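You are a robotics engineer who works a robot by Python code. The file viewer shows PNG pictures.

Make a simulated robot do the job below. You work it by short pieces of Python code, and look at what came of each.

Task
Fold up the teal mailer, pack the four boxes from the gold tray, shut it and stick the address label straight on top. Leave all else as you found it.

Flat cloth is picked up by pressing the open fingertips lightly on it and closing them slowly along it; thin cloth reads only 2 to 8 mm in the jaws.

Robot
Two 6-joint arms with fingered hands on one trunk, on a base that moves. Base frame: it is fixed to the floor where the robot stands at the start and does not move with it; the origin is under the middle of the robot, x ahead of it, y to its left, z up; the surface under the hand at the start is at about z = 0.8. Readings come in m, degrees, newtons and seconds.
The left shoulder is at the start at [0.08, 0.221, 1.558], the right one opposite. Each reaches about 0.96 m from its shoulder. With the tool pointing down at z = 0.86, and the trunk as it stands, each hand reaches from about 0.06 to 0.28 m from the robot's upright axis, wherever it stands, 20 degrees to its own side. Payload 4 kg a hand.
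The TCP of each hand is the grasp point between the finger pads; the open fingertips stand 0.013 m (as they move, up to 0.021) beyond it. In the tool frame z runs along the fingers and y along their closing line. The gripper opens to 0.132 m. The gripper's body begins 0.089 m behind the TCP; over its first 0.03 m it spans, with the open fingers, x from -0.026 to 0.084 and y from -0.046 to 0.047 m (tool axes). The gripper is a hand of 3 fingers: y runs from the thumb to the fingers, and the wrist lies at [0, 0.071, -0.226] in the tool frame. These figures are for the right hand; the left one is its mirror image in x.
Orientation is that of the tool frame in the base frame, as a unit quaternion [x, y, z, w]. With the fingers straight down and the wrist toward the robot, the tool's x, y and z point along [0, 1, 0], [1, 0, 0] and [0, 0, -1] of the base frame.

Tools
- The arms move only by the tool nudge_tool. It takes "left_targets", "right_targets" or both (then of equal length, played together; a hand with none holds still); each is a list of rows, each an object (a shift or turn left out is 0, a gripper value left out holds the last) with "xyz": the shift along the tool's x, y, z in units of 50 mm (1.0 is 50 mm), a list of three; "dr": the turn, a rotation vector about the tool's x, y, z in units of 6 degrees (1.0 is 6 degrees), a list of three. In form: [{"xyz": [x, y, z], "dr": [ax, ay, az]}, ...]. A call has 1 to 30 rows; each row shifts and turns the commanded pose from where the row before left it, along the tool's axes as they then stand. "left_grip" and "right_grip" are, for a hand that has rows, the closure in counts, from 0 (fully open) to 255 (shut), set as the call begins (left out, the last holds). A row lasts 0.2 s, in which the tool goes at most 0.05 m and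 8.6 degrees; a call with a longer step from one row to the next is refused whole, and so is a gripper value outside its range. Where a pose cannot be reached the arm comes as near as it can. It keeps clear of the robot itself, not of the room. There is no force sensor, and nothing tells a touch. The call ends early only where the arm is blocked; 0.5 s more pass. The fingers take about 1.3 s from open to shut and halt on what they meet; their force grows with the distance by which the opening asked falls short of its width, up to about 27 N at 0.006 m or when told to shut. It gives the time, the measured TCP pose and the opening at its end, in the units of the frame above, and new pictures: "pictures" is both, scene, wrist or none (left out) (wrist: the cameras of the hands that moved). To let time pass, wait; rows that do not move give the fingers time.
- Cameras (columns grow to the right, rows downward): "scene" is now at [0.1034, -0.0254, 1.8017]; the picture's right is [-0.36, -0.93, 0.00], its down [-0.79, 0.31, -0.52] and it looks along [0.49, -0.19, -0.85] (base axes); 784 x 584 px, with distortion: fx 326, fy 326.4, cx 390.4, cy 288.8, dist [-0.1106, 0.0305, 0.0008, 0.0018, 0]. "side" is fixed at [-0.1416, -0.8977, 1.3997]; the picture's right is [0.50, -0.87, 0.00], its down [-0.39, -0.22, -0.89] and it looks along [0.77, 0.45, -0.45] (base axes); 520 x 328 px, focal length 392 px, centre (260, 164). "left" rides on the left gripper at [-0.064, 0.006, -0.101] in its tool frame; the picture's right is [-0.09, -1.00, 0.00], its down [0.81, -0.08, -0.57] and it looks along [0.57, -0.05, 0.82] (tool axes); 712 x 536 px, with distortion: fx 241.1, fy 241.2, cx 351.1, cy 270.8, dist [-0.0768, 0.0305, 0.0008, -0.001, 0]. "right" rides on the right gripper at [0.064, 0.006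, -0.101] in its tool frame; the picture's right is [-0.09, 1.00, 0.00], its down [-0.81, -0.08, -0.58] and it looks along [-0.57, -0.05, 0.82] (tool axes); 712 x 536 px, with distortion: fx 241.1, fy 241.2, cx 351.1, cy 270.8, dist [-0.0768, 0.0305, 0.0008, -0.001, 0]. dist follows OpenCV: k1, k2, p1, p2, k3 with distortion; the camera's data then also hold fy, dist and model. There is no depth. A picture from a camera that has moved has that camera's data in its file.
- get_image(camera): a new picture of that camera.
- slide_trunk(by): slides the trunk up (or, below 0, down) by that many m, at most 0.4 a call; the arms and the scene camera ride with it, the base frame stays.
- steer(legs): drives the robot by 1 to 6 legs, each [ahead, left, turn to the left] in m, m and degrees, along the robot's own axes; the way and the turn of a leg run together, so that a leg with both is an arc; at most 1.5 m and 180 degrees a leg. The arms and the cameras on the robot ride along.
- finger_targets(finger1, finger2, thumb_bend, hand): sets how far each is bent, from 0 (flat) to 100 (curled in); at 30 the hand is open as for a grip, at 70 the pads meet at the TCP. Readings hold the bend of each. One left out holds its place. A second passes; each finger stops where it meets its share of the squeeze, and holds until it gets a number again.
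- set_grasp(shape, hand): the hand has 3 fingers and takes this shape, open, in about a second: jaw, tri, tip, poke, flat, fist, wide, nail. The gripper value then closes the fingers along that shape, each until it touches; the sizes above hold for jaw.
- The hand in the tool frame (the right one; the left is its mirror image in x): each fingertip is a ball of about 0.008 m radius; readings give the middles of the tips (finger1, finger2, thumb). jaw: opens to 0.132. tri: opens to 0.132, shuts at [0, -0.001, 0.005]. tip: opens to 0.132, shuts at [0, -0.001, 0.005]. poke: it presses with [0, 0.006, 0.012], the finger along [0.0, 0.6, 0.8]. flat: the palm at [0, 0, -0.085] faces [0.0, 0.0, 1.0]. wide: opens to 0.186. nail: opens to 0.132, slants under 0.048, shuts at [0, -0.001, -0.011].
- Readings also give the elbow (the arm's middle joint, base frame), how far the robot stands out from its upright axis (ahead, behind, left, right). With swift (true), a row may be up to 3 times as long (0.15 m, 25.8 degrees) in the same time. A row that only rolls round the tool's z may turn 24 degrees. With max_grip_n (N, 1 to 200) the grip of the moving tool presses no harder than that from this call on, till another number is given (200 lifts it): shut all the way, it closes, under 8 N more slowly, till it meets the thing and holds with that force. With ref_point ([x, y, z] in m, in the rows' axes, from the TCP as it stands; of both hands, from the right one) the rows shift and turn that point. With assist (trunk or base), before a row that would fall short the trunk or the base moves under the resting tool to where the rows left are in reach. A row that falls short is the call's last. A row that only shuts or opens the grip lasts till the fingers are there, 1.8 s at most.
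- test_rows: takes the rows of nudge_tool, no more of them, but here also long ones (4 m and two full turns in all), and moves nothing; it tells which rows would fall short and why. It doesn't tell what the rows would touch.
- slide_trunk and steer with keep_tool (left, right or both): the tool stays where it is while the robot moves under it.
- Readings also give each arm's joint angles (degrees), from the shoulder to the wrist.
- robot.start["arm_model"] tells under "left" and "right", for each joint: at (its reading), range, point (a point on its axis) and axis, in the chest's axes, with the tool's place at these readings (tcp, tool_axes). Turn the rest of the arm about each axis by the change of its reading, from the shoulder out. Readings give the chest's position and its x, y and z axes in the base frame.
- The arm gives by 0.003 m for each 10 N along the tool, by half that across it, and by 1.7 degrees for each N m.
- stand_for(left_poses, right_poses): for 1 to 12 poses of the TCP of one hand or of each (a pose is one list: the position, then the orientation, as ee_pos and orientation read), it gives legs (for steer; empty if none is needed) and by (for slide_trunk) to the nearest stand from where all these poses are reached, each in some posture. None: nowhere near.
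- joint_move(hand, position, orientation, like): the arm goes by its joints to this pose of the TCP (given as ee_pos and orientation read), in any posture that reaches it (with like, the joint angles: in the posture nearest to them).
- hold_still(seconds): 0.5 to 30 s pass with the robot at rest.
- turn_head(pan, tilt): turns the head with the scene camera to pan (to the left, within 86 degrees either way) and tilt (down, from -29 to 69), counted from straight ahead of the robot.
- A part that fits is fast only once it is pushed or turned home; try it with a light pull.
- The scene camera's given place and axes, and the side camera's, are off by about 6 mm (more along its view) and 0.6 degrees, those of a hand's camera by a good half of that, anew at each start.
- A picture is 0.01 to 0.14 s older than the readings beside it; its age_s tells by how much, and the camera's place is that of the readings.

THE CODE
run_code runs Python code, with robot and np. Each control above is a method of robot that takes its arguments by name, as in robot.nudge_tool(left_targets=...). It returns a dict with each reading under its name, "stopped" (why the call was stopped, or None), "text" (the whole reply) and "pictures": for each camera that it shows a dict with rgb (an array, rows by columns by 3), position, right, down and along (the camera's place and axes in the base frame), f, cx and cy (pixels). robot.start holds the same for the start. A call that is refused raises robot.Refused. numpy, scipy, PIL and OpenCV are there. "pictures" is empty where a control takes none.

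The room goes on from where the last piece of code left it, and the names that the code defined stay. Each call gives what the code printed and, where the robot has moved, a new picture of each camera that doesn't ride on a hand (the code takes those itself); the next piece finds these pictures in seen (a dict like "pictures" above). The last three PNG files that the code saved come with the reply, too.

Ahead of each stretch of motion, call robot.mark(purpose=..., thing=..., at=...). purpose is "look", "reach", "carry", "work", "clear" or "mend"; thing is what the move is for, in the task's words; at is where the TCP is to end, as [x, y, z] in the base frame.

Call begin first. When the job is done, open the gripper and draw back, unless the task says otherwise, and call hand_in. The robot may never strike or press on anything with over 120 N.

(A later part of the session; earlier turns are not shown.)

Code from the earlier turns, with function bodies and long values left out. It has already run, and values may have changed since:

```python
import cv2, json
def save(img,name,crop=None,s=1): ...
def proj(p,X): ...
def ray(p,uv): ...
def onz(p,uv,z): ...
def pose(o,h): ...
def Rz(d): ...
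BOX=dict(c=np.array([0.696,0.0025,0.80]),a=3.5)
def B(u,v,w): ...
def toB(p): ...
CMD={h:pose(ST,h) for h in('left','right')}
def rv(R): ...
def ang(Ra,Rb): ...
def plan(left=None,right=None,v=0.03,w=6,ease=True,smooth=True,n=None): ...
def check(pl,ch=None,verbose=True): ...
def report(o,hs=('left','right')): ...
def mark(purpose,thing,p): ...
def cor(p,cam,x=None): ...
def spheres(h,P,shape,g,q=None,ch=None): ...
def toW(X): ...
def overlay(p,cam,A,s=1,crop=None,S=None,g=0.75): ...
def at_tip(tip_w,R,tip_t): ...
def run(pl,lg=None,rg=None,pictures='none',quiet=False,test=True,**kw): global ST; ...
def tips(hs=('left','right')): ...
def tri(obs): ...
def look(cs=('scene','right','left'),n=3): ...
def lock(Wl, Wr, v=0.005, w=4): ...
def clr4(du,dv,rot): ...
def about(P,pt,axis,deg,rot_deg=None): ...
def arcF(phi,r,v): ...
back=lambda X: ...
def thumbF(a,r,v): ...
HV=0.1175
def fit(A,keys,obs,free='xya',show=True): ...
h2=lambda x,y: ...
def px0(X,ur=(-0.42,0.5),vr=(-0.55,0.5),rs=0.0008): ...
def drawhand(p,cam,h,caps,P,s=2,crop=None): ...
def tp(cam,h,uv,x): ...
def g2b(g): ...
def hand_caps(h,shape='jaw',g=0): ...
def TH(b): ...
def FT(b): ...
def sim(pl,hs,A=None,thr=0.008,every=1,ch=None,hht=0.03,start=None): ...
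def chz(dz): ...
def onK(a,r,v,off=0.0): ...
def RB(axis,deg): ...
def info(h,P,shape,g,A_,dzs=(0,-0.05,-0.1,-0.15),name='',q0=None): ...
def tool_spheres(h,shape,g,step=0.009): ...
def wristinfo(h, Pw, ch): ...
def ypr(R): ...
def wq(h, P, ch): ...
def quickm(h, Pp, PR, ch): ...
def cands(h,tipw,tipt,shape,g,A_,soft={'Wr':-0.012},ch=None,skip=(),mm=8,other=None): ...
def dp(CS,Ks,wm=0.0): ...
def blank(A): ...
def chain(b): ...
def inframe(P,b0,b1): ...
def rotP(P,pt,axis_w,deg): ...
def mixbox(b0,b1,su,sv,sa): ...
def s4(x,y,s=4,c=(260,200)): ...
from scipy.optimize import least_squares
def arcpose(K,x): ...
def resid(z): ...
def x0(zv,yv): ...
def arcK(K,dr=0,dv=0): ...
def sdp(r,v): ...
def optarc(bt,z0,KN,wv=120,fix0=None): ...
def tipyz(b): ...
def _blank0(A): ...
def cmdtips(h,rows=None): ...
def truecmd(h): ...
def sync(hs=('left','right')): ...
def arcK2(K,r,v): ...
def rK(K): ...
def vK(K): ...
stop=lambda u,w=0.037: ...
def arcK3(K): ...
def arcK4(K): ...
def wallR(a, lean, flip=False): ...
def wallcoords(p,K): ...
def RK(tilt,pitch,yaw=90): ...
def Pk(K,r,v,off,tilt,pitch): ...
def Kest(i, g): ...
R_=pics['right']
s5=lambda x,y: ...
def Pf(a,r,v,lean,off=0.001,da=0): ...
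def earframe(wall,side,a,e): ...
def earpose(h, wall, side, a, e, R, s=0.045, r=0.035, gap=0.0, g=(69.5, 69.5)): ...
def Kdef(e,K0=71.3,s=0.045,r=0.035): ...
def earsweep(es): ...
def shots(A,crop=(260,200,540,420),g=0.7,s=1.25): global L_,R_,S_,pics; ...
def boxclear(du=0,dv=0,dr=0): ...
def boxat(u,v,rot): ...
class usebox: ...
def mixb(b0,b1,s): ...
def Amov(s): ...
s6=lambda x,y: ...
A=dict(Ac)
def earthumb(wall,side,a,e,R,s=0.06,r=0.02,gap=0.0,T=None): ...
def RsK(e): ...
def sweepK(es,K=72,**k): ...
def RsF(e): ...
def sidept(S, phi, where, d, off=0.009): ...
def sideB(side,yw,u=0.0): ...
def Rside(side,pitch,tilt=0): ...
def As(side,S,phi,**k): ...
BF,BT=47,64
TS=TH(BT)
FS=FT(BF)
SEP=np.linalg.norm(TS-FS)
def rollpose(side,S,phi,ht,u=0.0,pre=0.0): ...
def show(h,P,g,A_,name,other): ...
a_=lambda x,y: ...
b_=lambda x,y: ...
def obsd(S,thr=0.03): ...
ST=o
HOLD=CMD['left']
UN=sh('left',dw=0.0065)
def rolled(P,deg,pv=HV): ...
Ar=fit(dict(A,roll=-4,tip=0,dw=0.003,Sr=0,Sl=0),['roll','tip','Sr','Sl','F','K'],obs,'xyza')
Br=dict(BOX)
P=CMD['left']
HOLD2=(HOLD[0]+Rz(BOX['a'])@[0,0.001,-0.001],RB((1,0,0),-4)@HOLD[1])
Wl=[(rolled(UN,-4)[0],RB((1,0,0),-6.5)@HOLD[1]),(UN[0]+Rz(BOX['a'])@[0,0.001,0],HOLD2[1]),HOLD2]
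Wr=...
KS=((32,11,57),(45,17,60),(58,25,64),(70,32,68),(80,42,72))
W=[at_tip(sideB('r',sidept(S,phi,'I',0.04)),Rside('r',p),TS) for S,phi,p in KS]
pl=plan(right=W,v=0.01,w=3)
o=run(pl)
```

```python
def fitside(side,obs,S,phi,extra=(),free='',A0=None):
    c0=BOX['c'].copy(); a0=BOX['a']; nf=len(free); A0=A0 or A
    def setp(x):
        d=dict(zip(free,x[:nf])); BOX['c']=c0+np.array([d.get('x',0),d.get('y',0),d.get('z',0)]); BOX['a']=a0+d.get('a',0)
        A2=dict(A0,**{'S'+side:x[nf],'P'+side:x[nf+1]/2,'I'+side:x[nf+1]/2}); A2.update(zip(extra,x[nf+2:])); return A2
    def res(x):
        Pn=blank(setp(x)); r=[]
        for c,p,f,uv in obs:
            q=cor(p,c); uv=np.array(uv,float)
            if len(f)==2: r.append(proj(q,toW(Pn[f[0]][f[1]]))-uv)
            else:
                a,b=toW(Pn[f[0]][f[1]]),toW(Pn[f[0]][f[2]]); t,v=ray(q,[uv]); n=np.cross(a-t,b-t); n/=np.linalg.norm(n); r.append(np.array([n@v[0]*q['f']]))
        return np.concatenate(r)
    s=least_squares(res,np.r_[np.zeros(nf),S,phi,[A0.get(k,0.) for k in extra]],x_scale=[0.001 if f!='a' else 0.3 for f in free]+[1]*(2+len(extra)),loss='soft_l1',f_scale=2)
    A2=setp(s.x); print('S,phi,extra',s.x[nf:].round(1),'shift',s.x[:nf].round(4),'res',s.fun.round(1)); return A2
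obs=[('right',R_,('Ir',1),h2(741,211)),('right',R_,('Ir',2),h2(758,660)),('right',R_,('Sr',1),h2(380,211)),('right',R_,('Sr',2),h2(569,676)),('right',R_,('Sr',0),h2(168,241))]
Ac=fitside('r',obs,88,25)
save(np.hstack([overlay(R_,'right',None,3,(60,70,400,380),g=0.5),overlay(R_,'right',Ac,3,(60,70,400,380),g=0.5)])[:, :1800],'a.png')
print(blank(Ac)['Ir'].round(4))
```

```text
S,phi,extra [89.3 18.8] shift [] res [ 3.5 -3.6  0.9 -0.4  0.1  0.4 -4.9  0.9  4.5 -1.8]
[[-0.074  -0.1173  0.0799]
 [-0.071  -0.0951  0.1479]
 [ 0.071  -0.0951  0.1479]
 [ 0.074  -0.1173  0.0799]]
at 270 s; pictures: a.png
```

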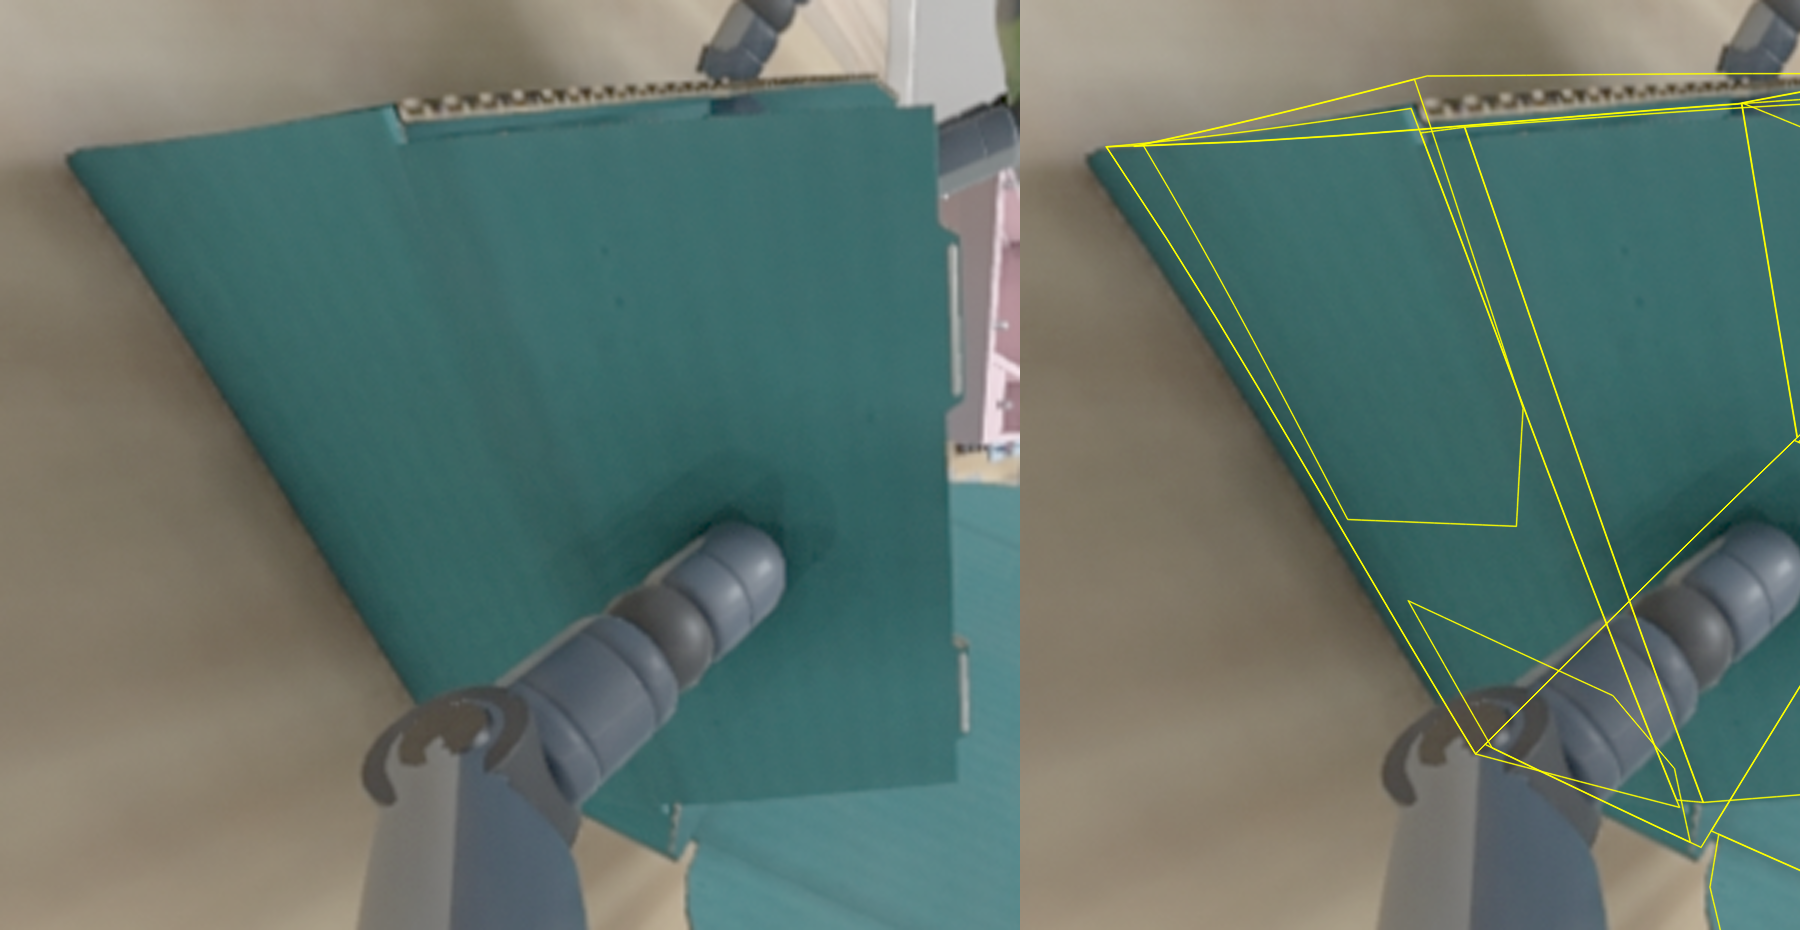

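```python
A.update(F=89)
KB=(((-0.0005,0.106),81),((-0.004,0.096),87),((-0.0075,0.08),87),((-0.0088,0.066),83),((-0.009,0.060),77))
W=[at_tip(sideB('r',yw),Rside('r',p),TS) for yw,p in KB]
pl=plan(right=W,v=0.007,w=3.5); Q=check(pl)['right']
for i,P in enumerate(pl['right']):
    f=toB(P[0]+P[1]@FS); t=toB(P[0]+P[1]@TS); print(i,'thumb',(t[1]+HV).round(4),t[2].round(4),'fing',(f[1]+HV).round(4),f[2].round(4),obsd(spheres('right',P,'jaw',(BF,BT),Q[i]),0.06))
```

```text
right rows 12 min margin 28 max err 0.0002 max joint step 9 end q [  16.   16.    0.   43.   36.  -76. -123.]
0 thumb 0.002 0.1145 fing 0.0207 0.1766 {}
1 thumb 0.0012 0.1116 fing 0.0171 0.1745 {}
2 thumb 0.0001 0.1078 fing 0.0127 0.1714 {}
3 thumb -0.0017 0.103 fing 0.0073 0.1673 {'CARD': (55, 'fore')}
4 thumb -0.0038 0.097 fing 0.0012 0.1616 {'CARD': (47, 'fore')}
5 thumb -0.0058 0.0902 fing -0.0014 0.1549 {'CARD': (45, 'fore')}
6 thumb -0.0073 0.0831 fing -0.0029 0.1478 {'CARD': (43, 'fore')}
7 thumb -0.0079 0.0758 fing -0.0022 0.1404 {'CARD': (45, 'fore')}
8 thumb -0.0085 0.0687 fing -0.0007 0.1331 {'CARD': (47, 'fore')}
9 thumb -0.0091 0.0643 fing 0.0013 0.1283 {'CARD': (50, 'fore')}
10 thumb -0.0092 0.0615 fing 0.0041 0.125 {'CARD': (54, 'fore')}
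11 thumb -0.009 0.06 fing 0.0066 0.123 {'CARD': (58, 'fore')}
at 270 s; pictures: none, as the robot has not moved
```

```python
mark('work','teal mailer: roll the right inner wall over',W[-1][0])
o=run(pl); report(o)
shots(As('r',89,20),(260,170,540,420)); tips()
```

```text
right box [-0.0006 -0.1287  0.0846] err mm [-0.6 -2.6  5.2] deg 0.2 w 0.041 bend [48.0, 47.0, 66.0]
left box [-0.0804  0.042   0.047 ] err mm [ 1.2 -0.3  6.4] deg 0.7 w 0.0023 bend [71.0, 70.0, 74.0]
right box [-0.0006 -0.1287  0.0846] err mm [-0.6 -2.6  5.2] deg 0.2 w 0.041 bend [48.0, 47.0, 66.0]
   left tipsB [[-0.0723, 0.0304, 0.0489], [-0.0722, 0.052, 0.0379], [-0.0859, 0.0406, 0.0454]] tool [[-0.0121, 0.0067, 0.0037], [0.012, 0.0087, 0.0053], [-0.0002, -0.0058, 0.0013]]
   right tipsB [[-0.0127, -0.1131, 0.126], [0.0119, -0.1134, 0.1284], [-0.0004, -0.1301, 0.0747]] tool [[0.0122, 0.0439, 0.0061], [-0.0124, 0.0462, 0.0053], [-0.0002, -0.0099, 0.0008]]
at 273 s; pictures: scene, side, a.png, b.png, c.png
```

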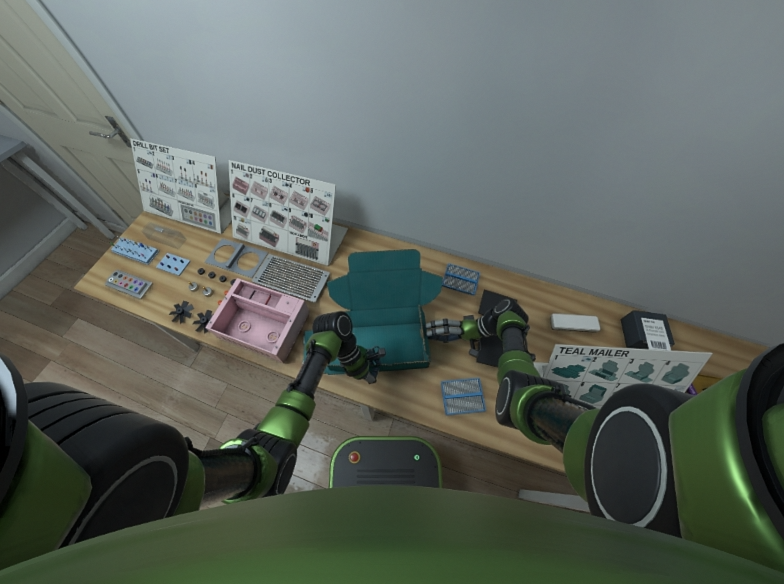

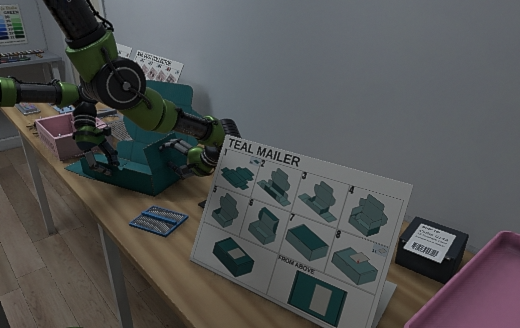

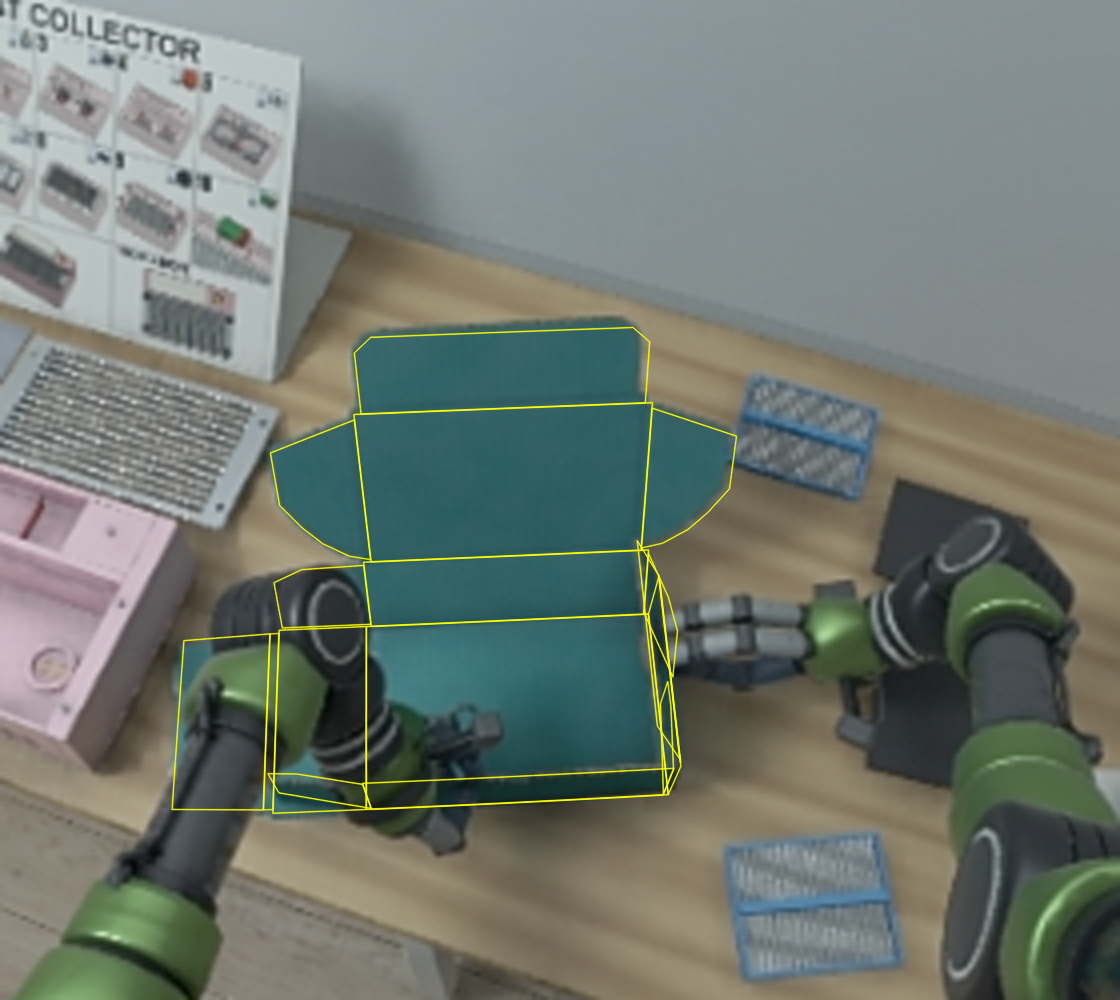

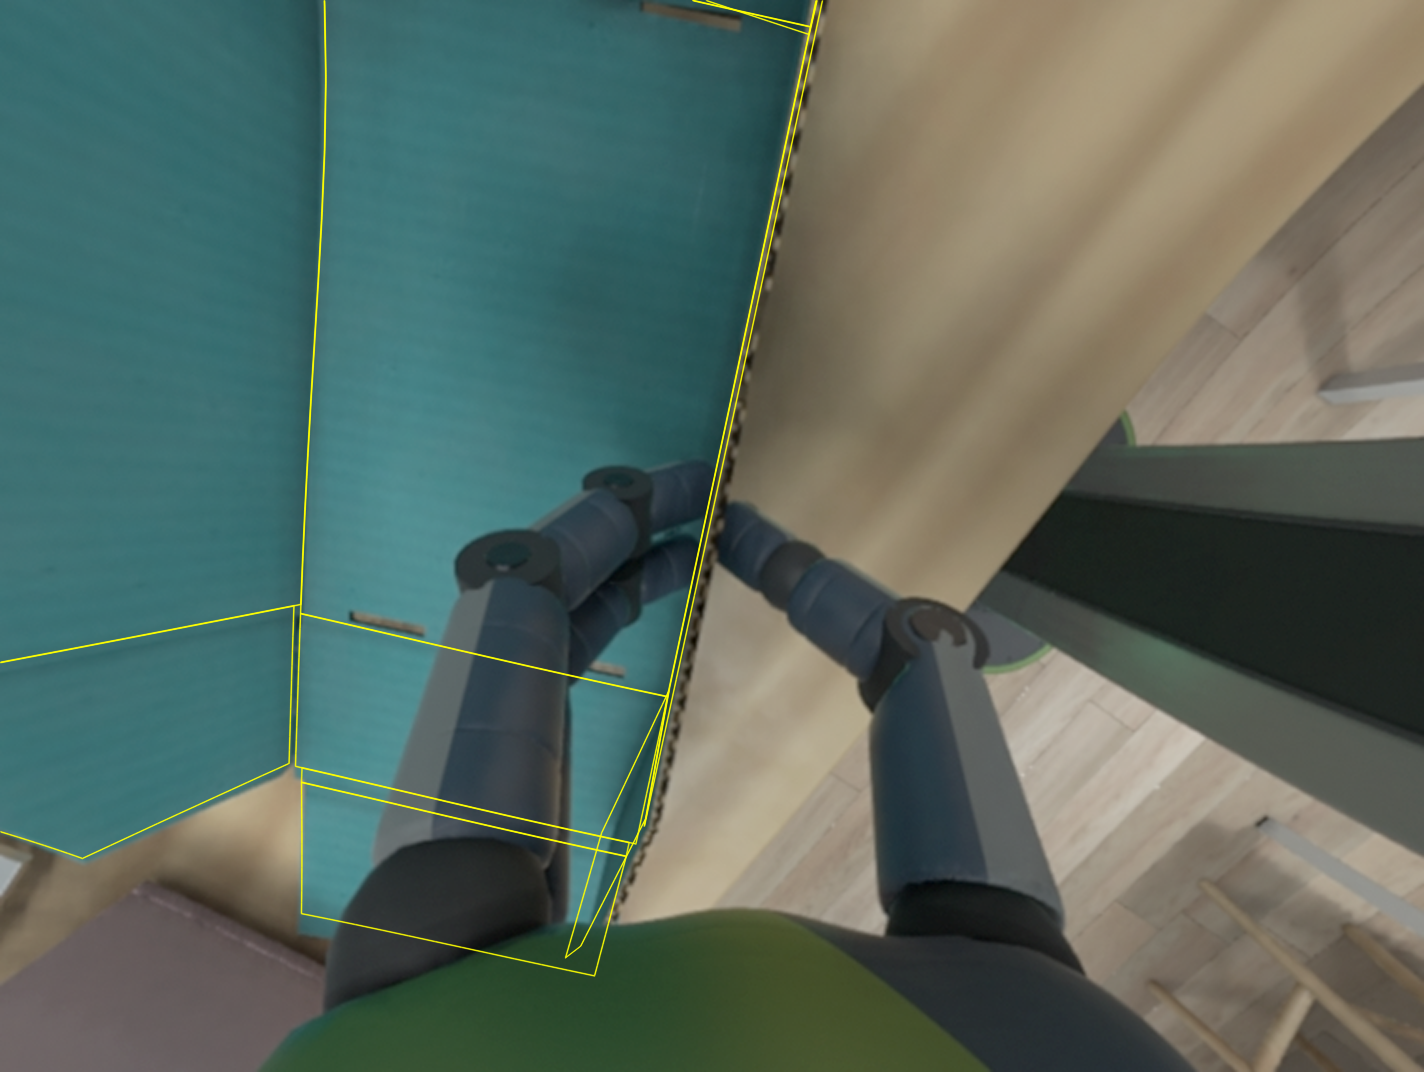

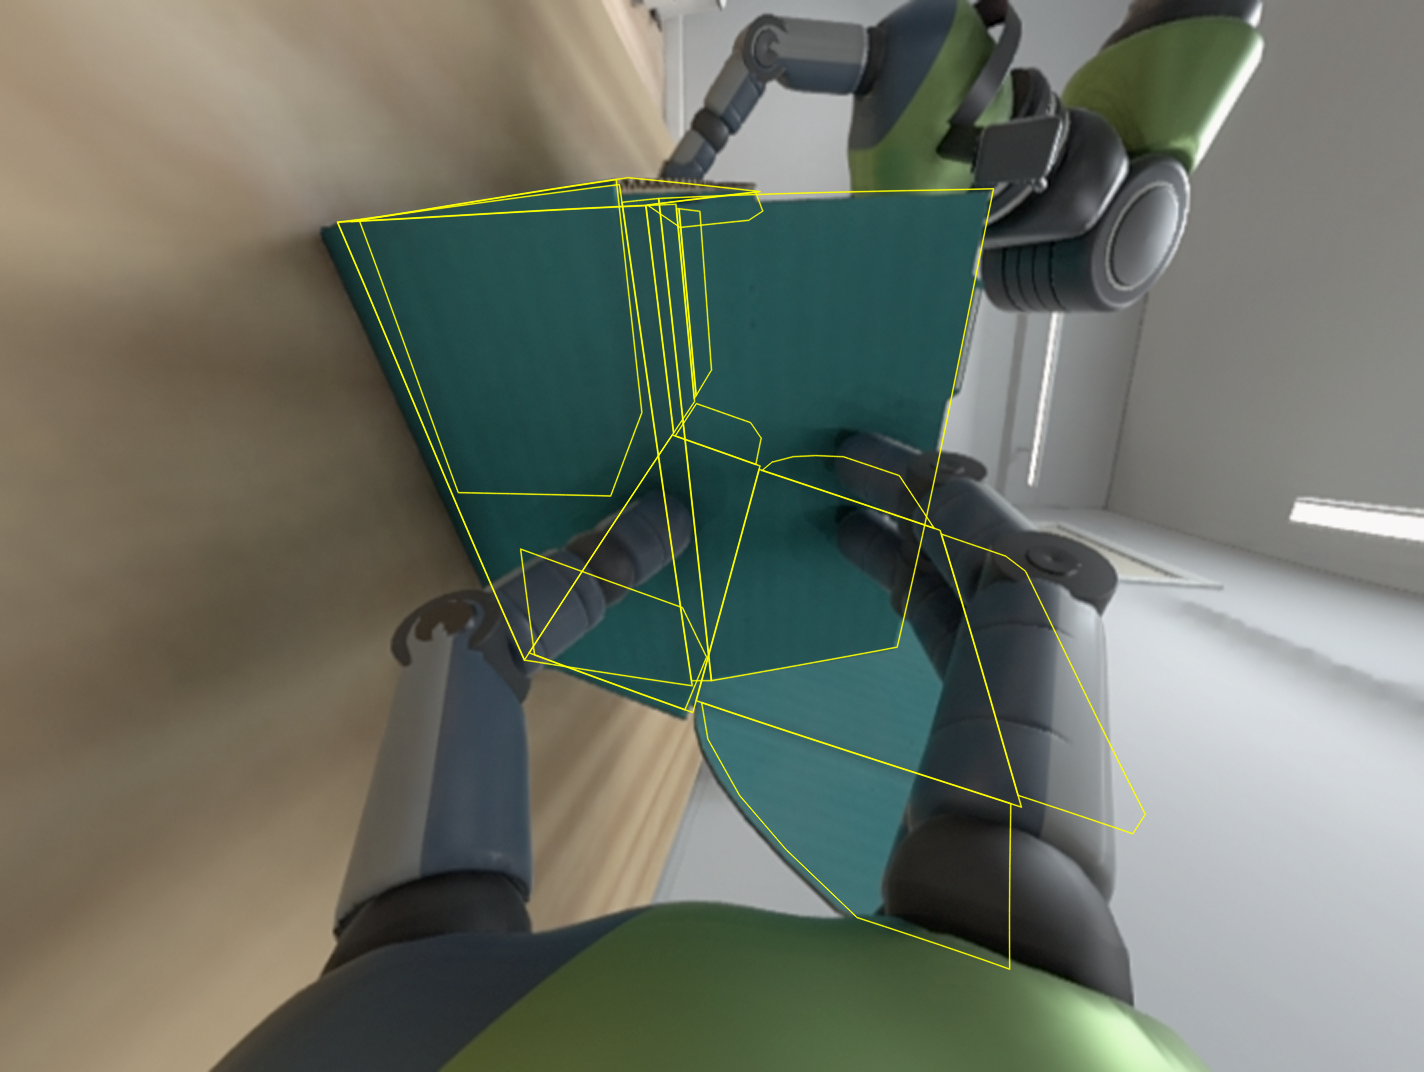

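```python
OFFS=0.0128
def rollpose(side,S,phi,ht,u=0.0,pre=0.0,sep=None):
    t=sidept(S,0,'S',ht,OFFS-pre); ds=np.linspace(0.005,0.07,300); F=np.array([sidept(S,phi,'I',d,np.interp(phi,[0,180],[0.012,0.009])) for d in ds]); k=np.argmin(abs(np.linalg.norm(F-t,axis=1)-(sep or SEP)))
    pitch=np.degrees(np.arctan2(F[k][1]-t[1],F[k][0]-t[0])); return at_tip(sideB(side,t,u),Rside(side,pitch),TS),ds[k],pitch
W=[]
for phi,ht,S in((22,0.061,89),(35,0.060,89.5),(50,0.059,90),(70,0.057,90),(88,0.053,90)):
    P,d,p=rollpose('r',S,phi,ht); W.append(P); print(phi,round(d,3),round(p,1))
pl=plan(right=W,v=0.005,w=3)
sim(pl,{'left':('jaw',255,255),'right':('jaw',0,(BF,BT))},None,every=2)
o=run({'right':pl['right'][:3]}); tips(('right',))
o=run({'right':pl['right'][3:]}); report(o)
shots(As('r',90,88),(260,170,540,420)); tips()
```

```text
22 0.042 73.9
35 0.039 64.7
50 0.037 54.7
70 0.036 43.0
88 0.036 34.4
right rows 17 min margin 34 max err 0.0002 max joint step 3 end q [ -4.   3.   0.  77.  -6. -81. -88.]
right box [-0.0011 -0.1299  0.0783] err mm [-1.1 -0.5 -0.4] deg 0.4 w 0.0565 bend [46.0, 47.0, 63.0]
   right tipsB [[-0.0145, -0.1104, 0.122], [0.0113, -0.1109, 0.1211], [-0.0006, -0.1324, 0.0554]] tool [[0.0133, 0.0477, 0.0046], [-0.0125, 0.0466, 0.0044], [-0.0005, -0.0225, 0.0049]]
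right box [ 1.000e-04 -1.195e-01  7.090e-02] err mm [ 0.1 -2.5  4.9] deg 1.2 w 0.0539 bend [47.0, 47.0, 63.0]
left box [-0.0806  0.0421  0.047 ] err mm [ 1.  -0.2  6.4] deg 0.7 w 0.0023 bend [71.0, 70.0, 75.0]
right box [ 1.000e-04 -1.195e-01  7.090e-02] err mm [ 0.1 -2.5  4.9] deg 1.2 w 0.0539 bend [47.0, 47.0, 63.0]
   left tipsB [[-0.0725, 0.0305, 0.0489], [-0.0724, 0.0524, 0.0378], [-0.0861, 0.0407, 0.0454]] tool [[-0.0121, 0.0067, 0.0037], [0.0124, 0.0087, 0.0053], [-0.0002, -0.0058, 0.0013]]
   right tipsB [[-0.0118, -0.0783, 0.0927], [0.0114, -0.0793, 0.0923], [0.0007, -0.1349, 0.0538]] tool [[0.0118, 0.0462, 0.0062], [-0.0114, 0.0451, 0.006], [-0.0005, -0.0225, 0.0049]]
at 278 s; pictures: scene, side, a.png, b.png, c.png
```

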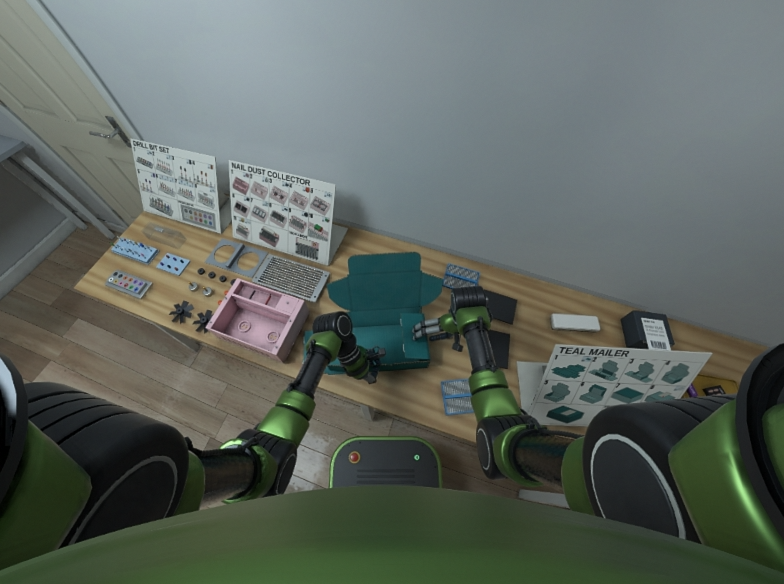

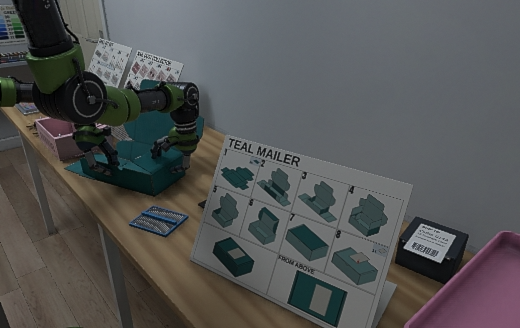

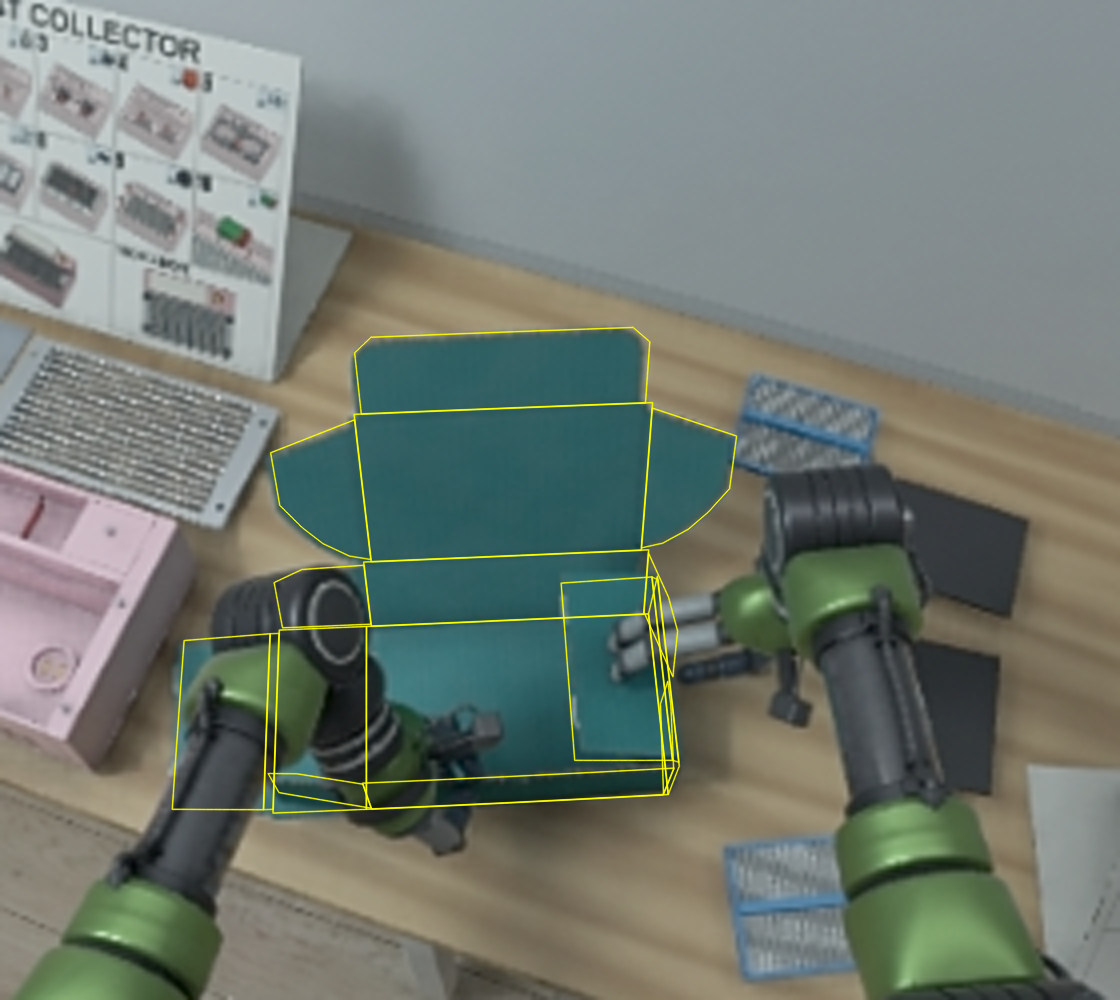

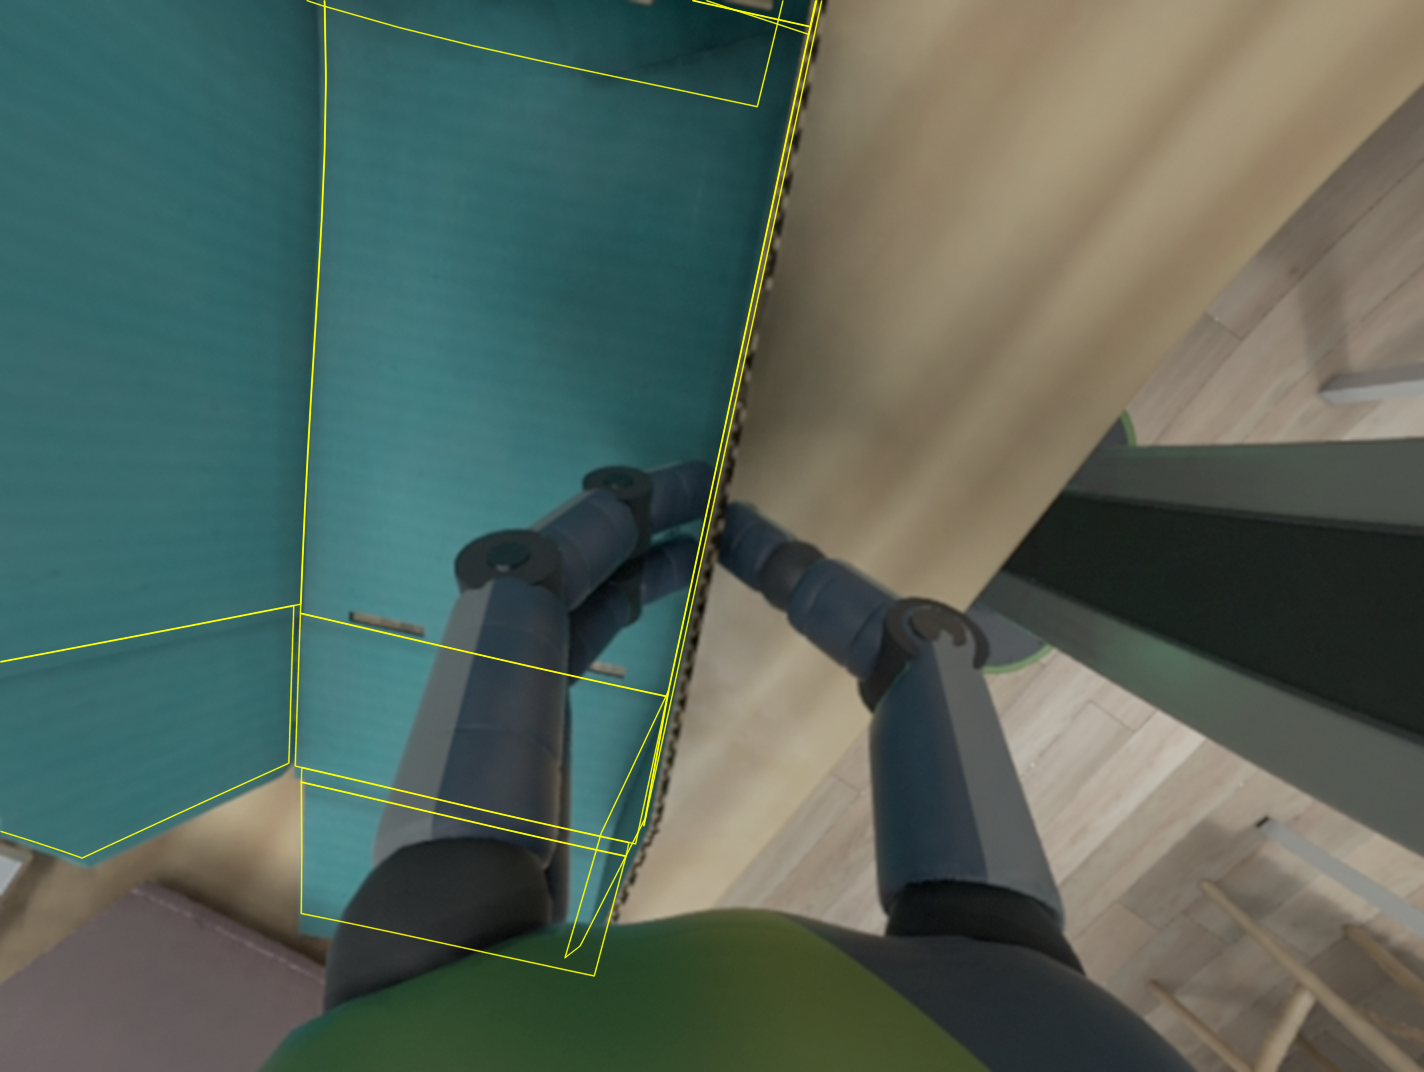

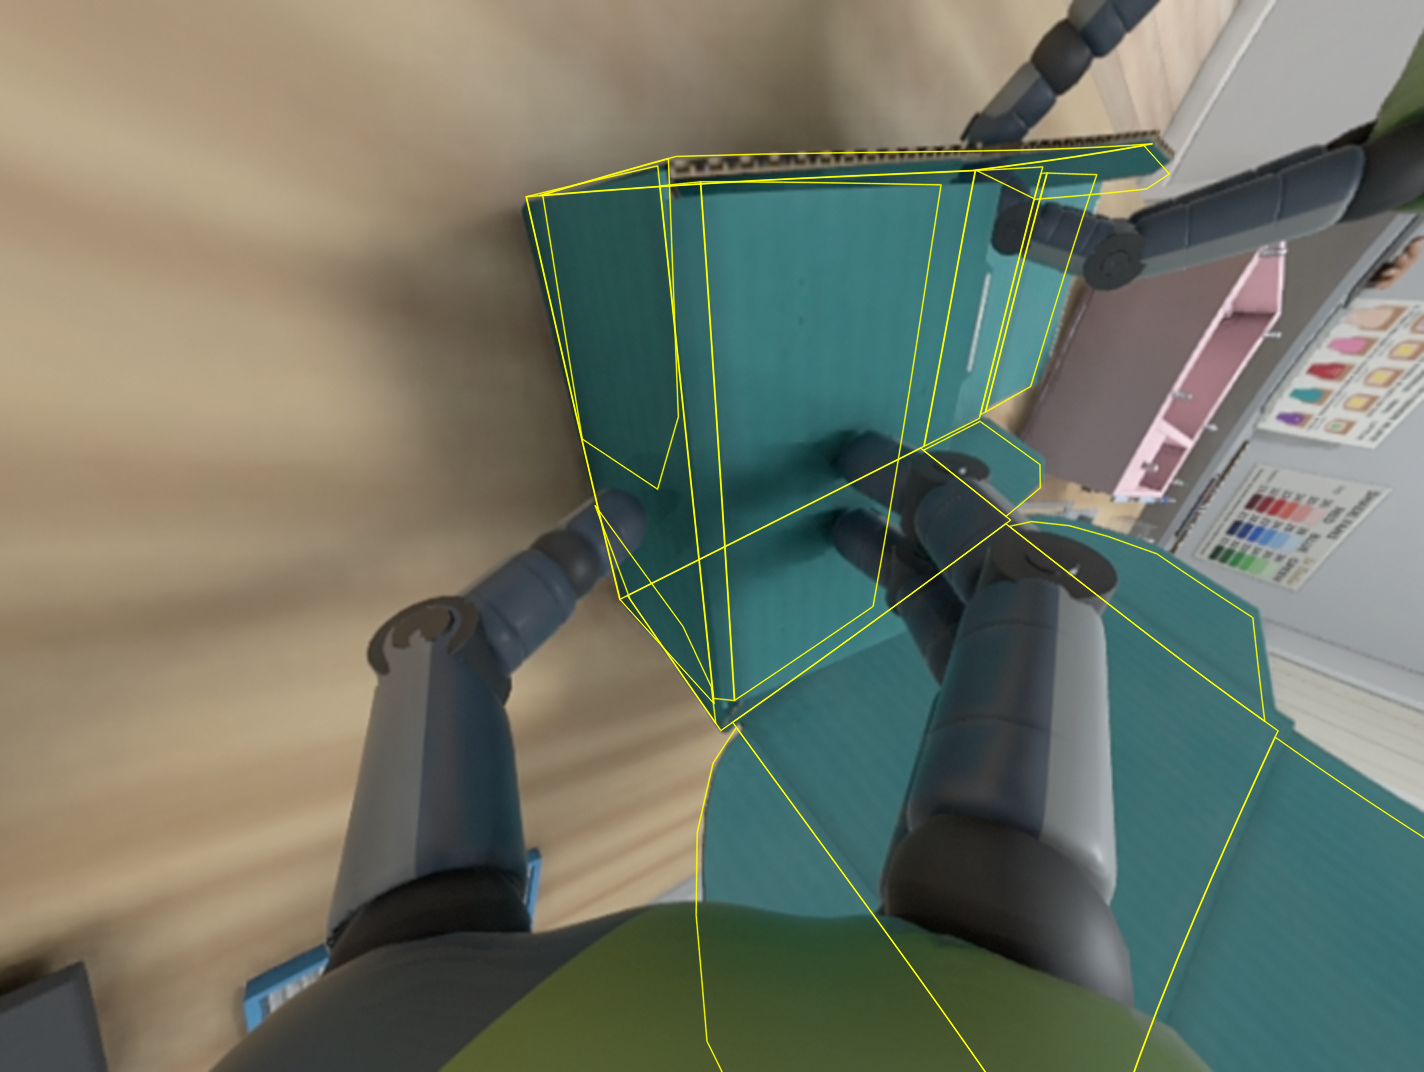

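```python
pics=look(('scene','side','left','right'),5); S_=pics['scene']; L_=pics['left']; R_=pics['right']
def enh(img,lo=1,hi=99,g=0.8):
    x=img.astype(float); a,b=np.percentile(x,[lo,hi]); return (np.clip((x-a)/(b-a),0,1)**g*255).astype(np.uint8)
def crop(p,c,s): x0,y0,x1,y1=c; return cv2.resize(enh(p['rgb'][y0:y1,x0:x1]),None,fx=s,fy=s,interpolation=cv2.INTER_CUBIC)
save(crop(L_,(130,0,450,110),5),'a.png')
save(np.hstack([crop(S_,(385,295,440,378),11),crop(pics['side'],(120,120,200,203),11)]),'b.png')
save(np.hstack([crop(R_,(300,60,390,130),10),crop(R_,(320,310,410,380),10)]),'c.png')
```

```text
at 278 s; pictures: a.png, b.png, c.png
```

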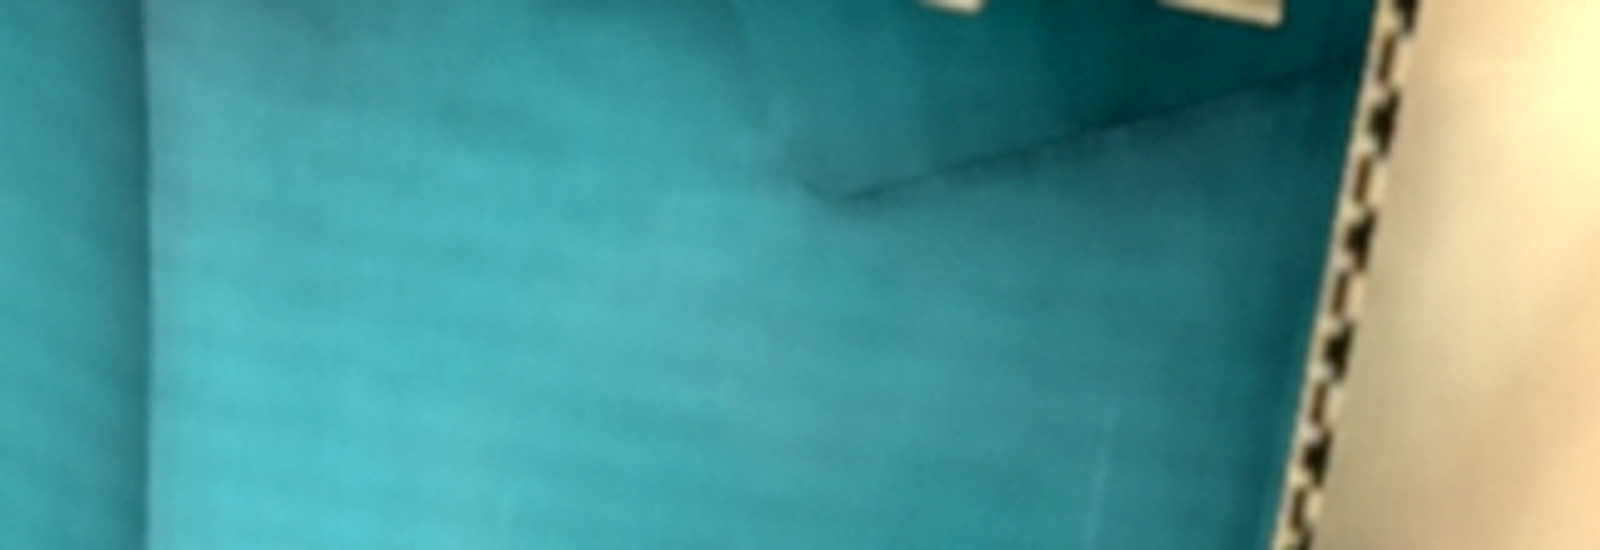

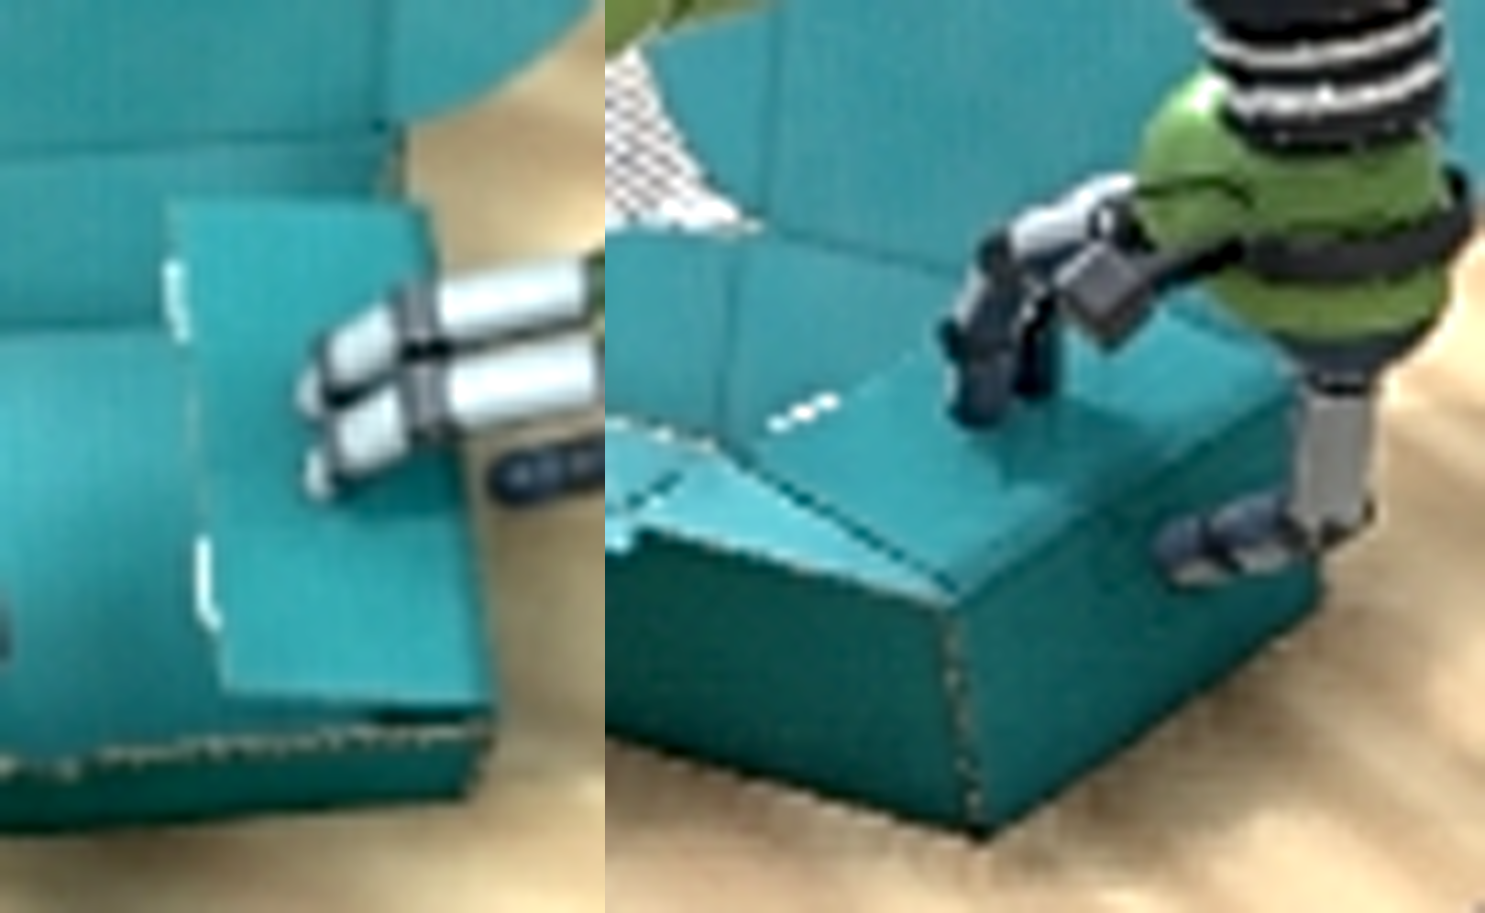

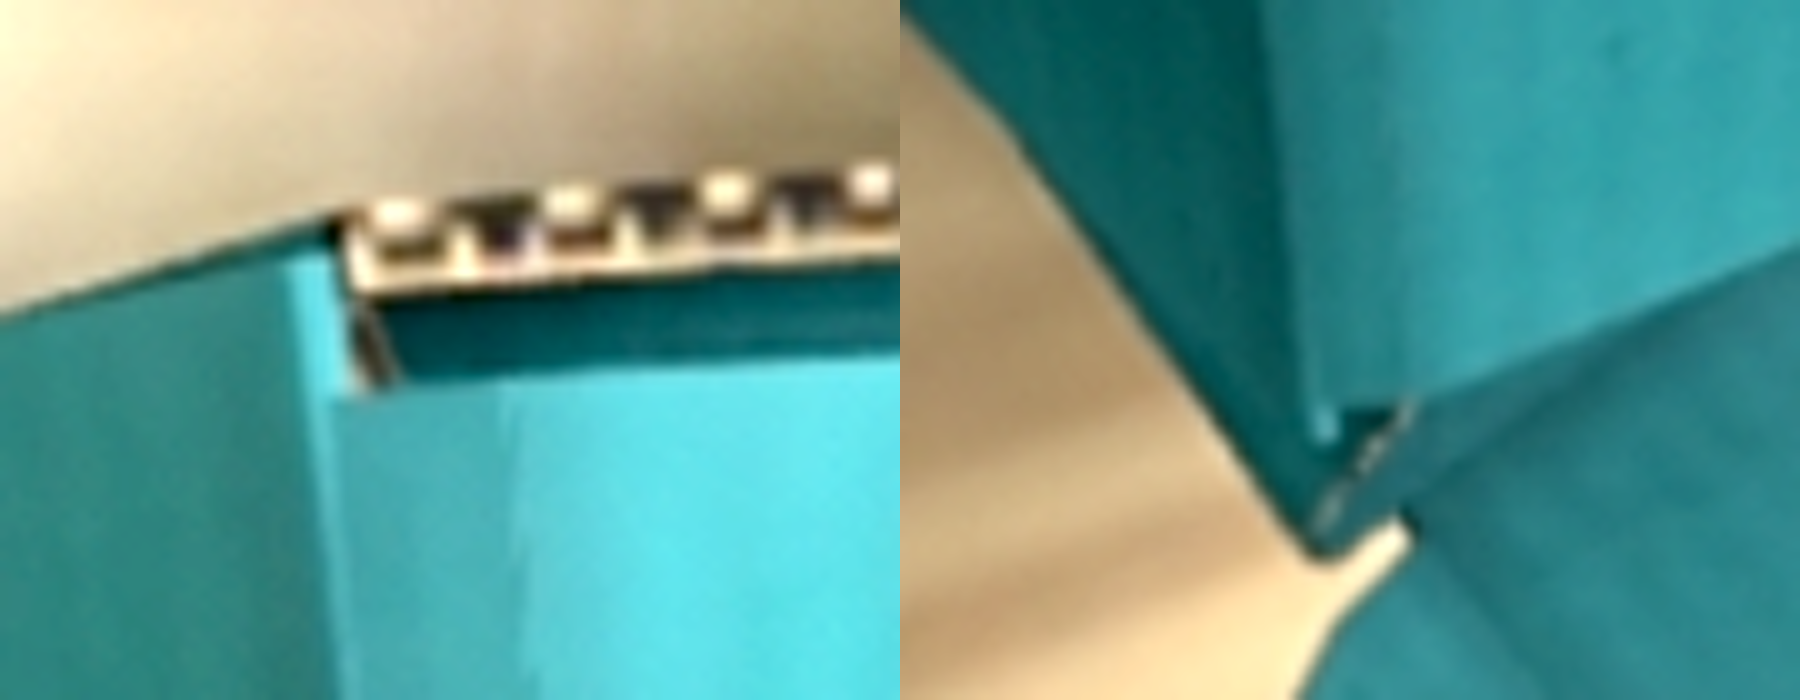

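```python
P,e=truecmd('right'); print(((P[0]-CMD['right'][0])*1000).round(1),ang(P[1],CMD['right'][1]),e)
p,R=pose(ST,'right'); print('defl tool mm',(R.T@(p-P[0])*1000).round(1),'rot',np.degrees(rv(P[1].T@R)).round(2))
c1=lambda x,y:s4(x,y,10,(300,60)); c2=lambda x,y:s4(x-900,y,10,(320,310)); cs=lambda x,y:s4(x,y,11,(385,295)); cd=lambda x,y:s4(x-605,y,11,(120,120))
qr=cor(R_,'right'); qs=cor(S_,'scene'); qd=cor(pics['side'],'side'); ql=cor(L_,'left')
def onu(q,uv,u):
    t,v=ray(q,[uv]); tb=toB(t); vb=v[0]@Rz(BOX['a']); X=tb+vb*(u-tb[0])/vb[0]; return np.array([X[0],X[1]+HV,X[2]]).round(4)
print(toB(qr['position']))
print('rear: S top',onu(qr,c2(1325,438),0.077),'spine end',onu(qr,c2(1415,402),0.074),'spine start',onu(qr,c2(1330,410),0.074))
for nm,ur,us,ud in(('I front corner',h2(985,186),cs(222,688),cd(715,447)),('S top front outer',c1(288,262),cs(490,715),cd(955,600)),('spine end front',c1(505,385),None,None),('I rear corner',None,cs(168,203),None)):
    ob=[(q,u) for q,u in((qr,ur),(qs,us),(qd,ud)) if u is not None]
    if len(ob)>1: X,e=tri(ob); print(nm,(toB(X)+[0,HV,0]).round(4),e)
print('ear tip',toB(onz(ql,[s4(845,200,5,(130,0)),s4(1350,62,5,(130,0))],BOX['c'][2]+0.003)).round(4))
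save(overlay(R_,'right',None,4,(420,60,560,260),g=0.6),'a.png')
```

```text
[-0.6 -0.5 -0.6] 0.12586873137594082 0.0010314153295991613
defl tool mm [-0.8  1.5 -5.7] rot [-1.19 -0.18 -0.27]
[-0.07009243 -0.17335874  0.16272084]
rear: S top [0.077  0.002  0.0764] spine end [0.074  0.0076 0.0798] spine start [0.074  0.0025 0.0765]
I front corner [-0.0703  0.0742  0.0967] [np.float64(8.3), np.float64(0.6), np.float64(1.4)]
S top front outer [-0.0739 -0.0008  0.073 ] [np.float64(7.2), np.float64(0.6), np.float64(0.6)]
ear tip [[-0.0136 -0.0885  0.003 ]
 [-0.0738 -0.115   0.003 ]]
at 278 s; pictures: scene, side, a.png
```

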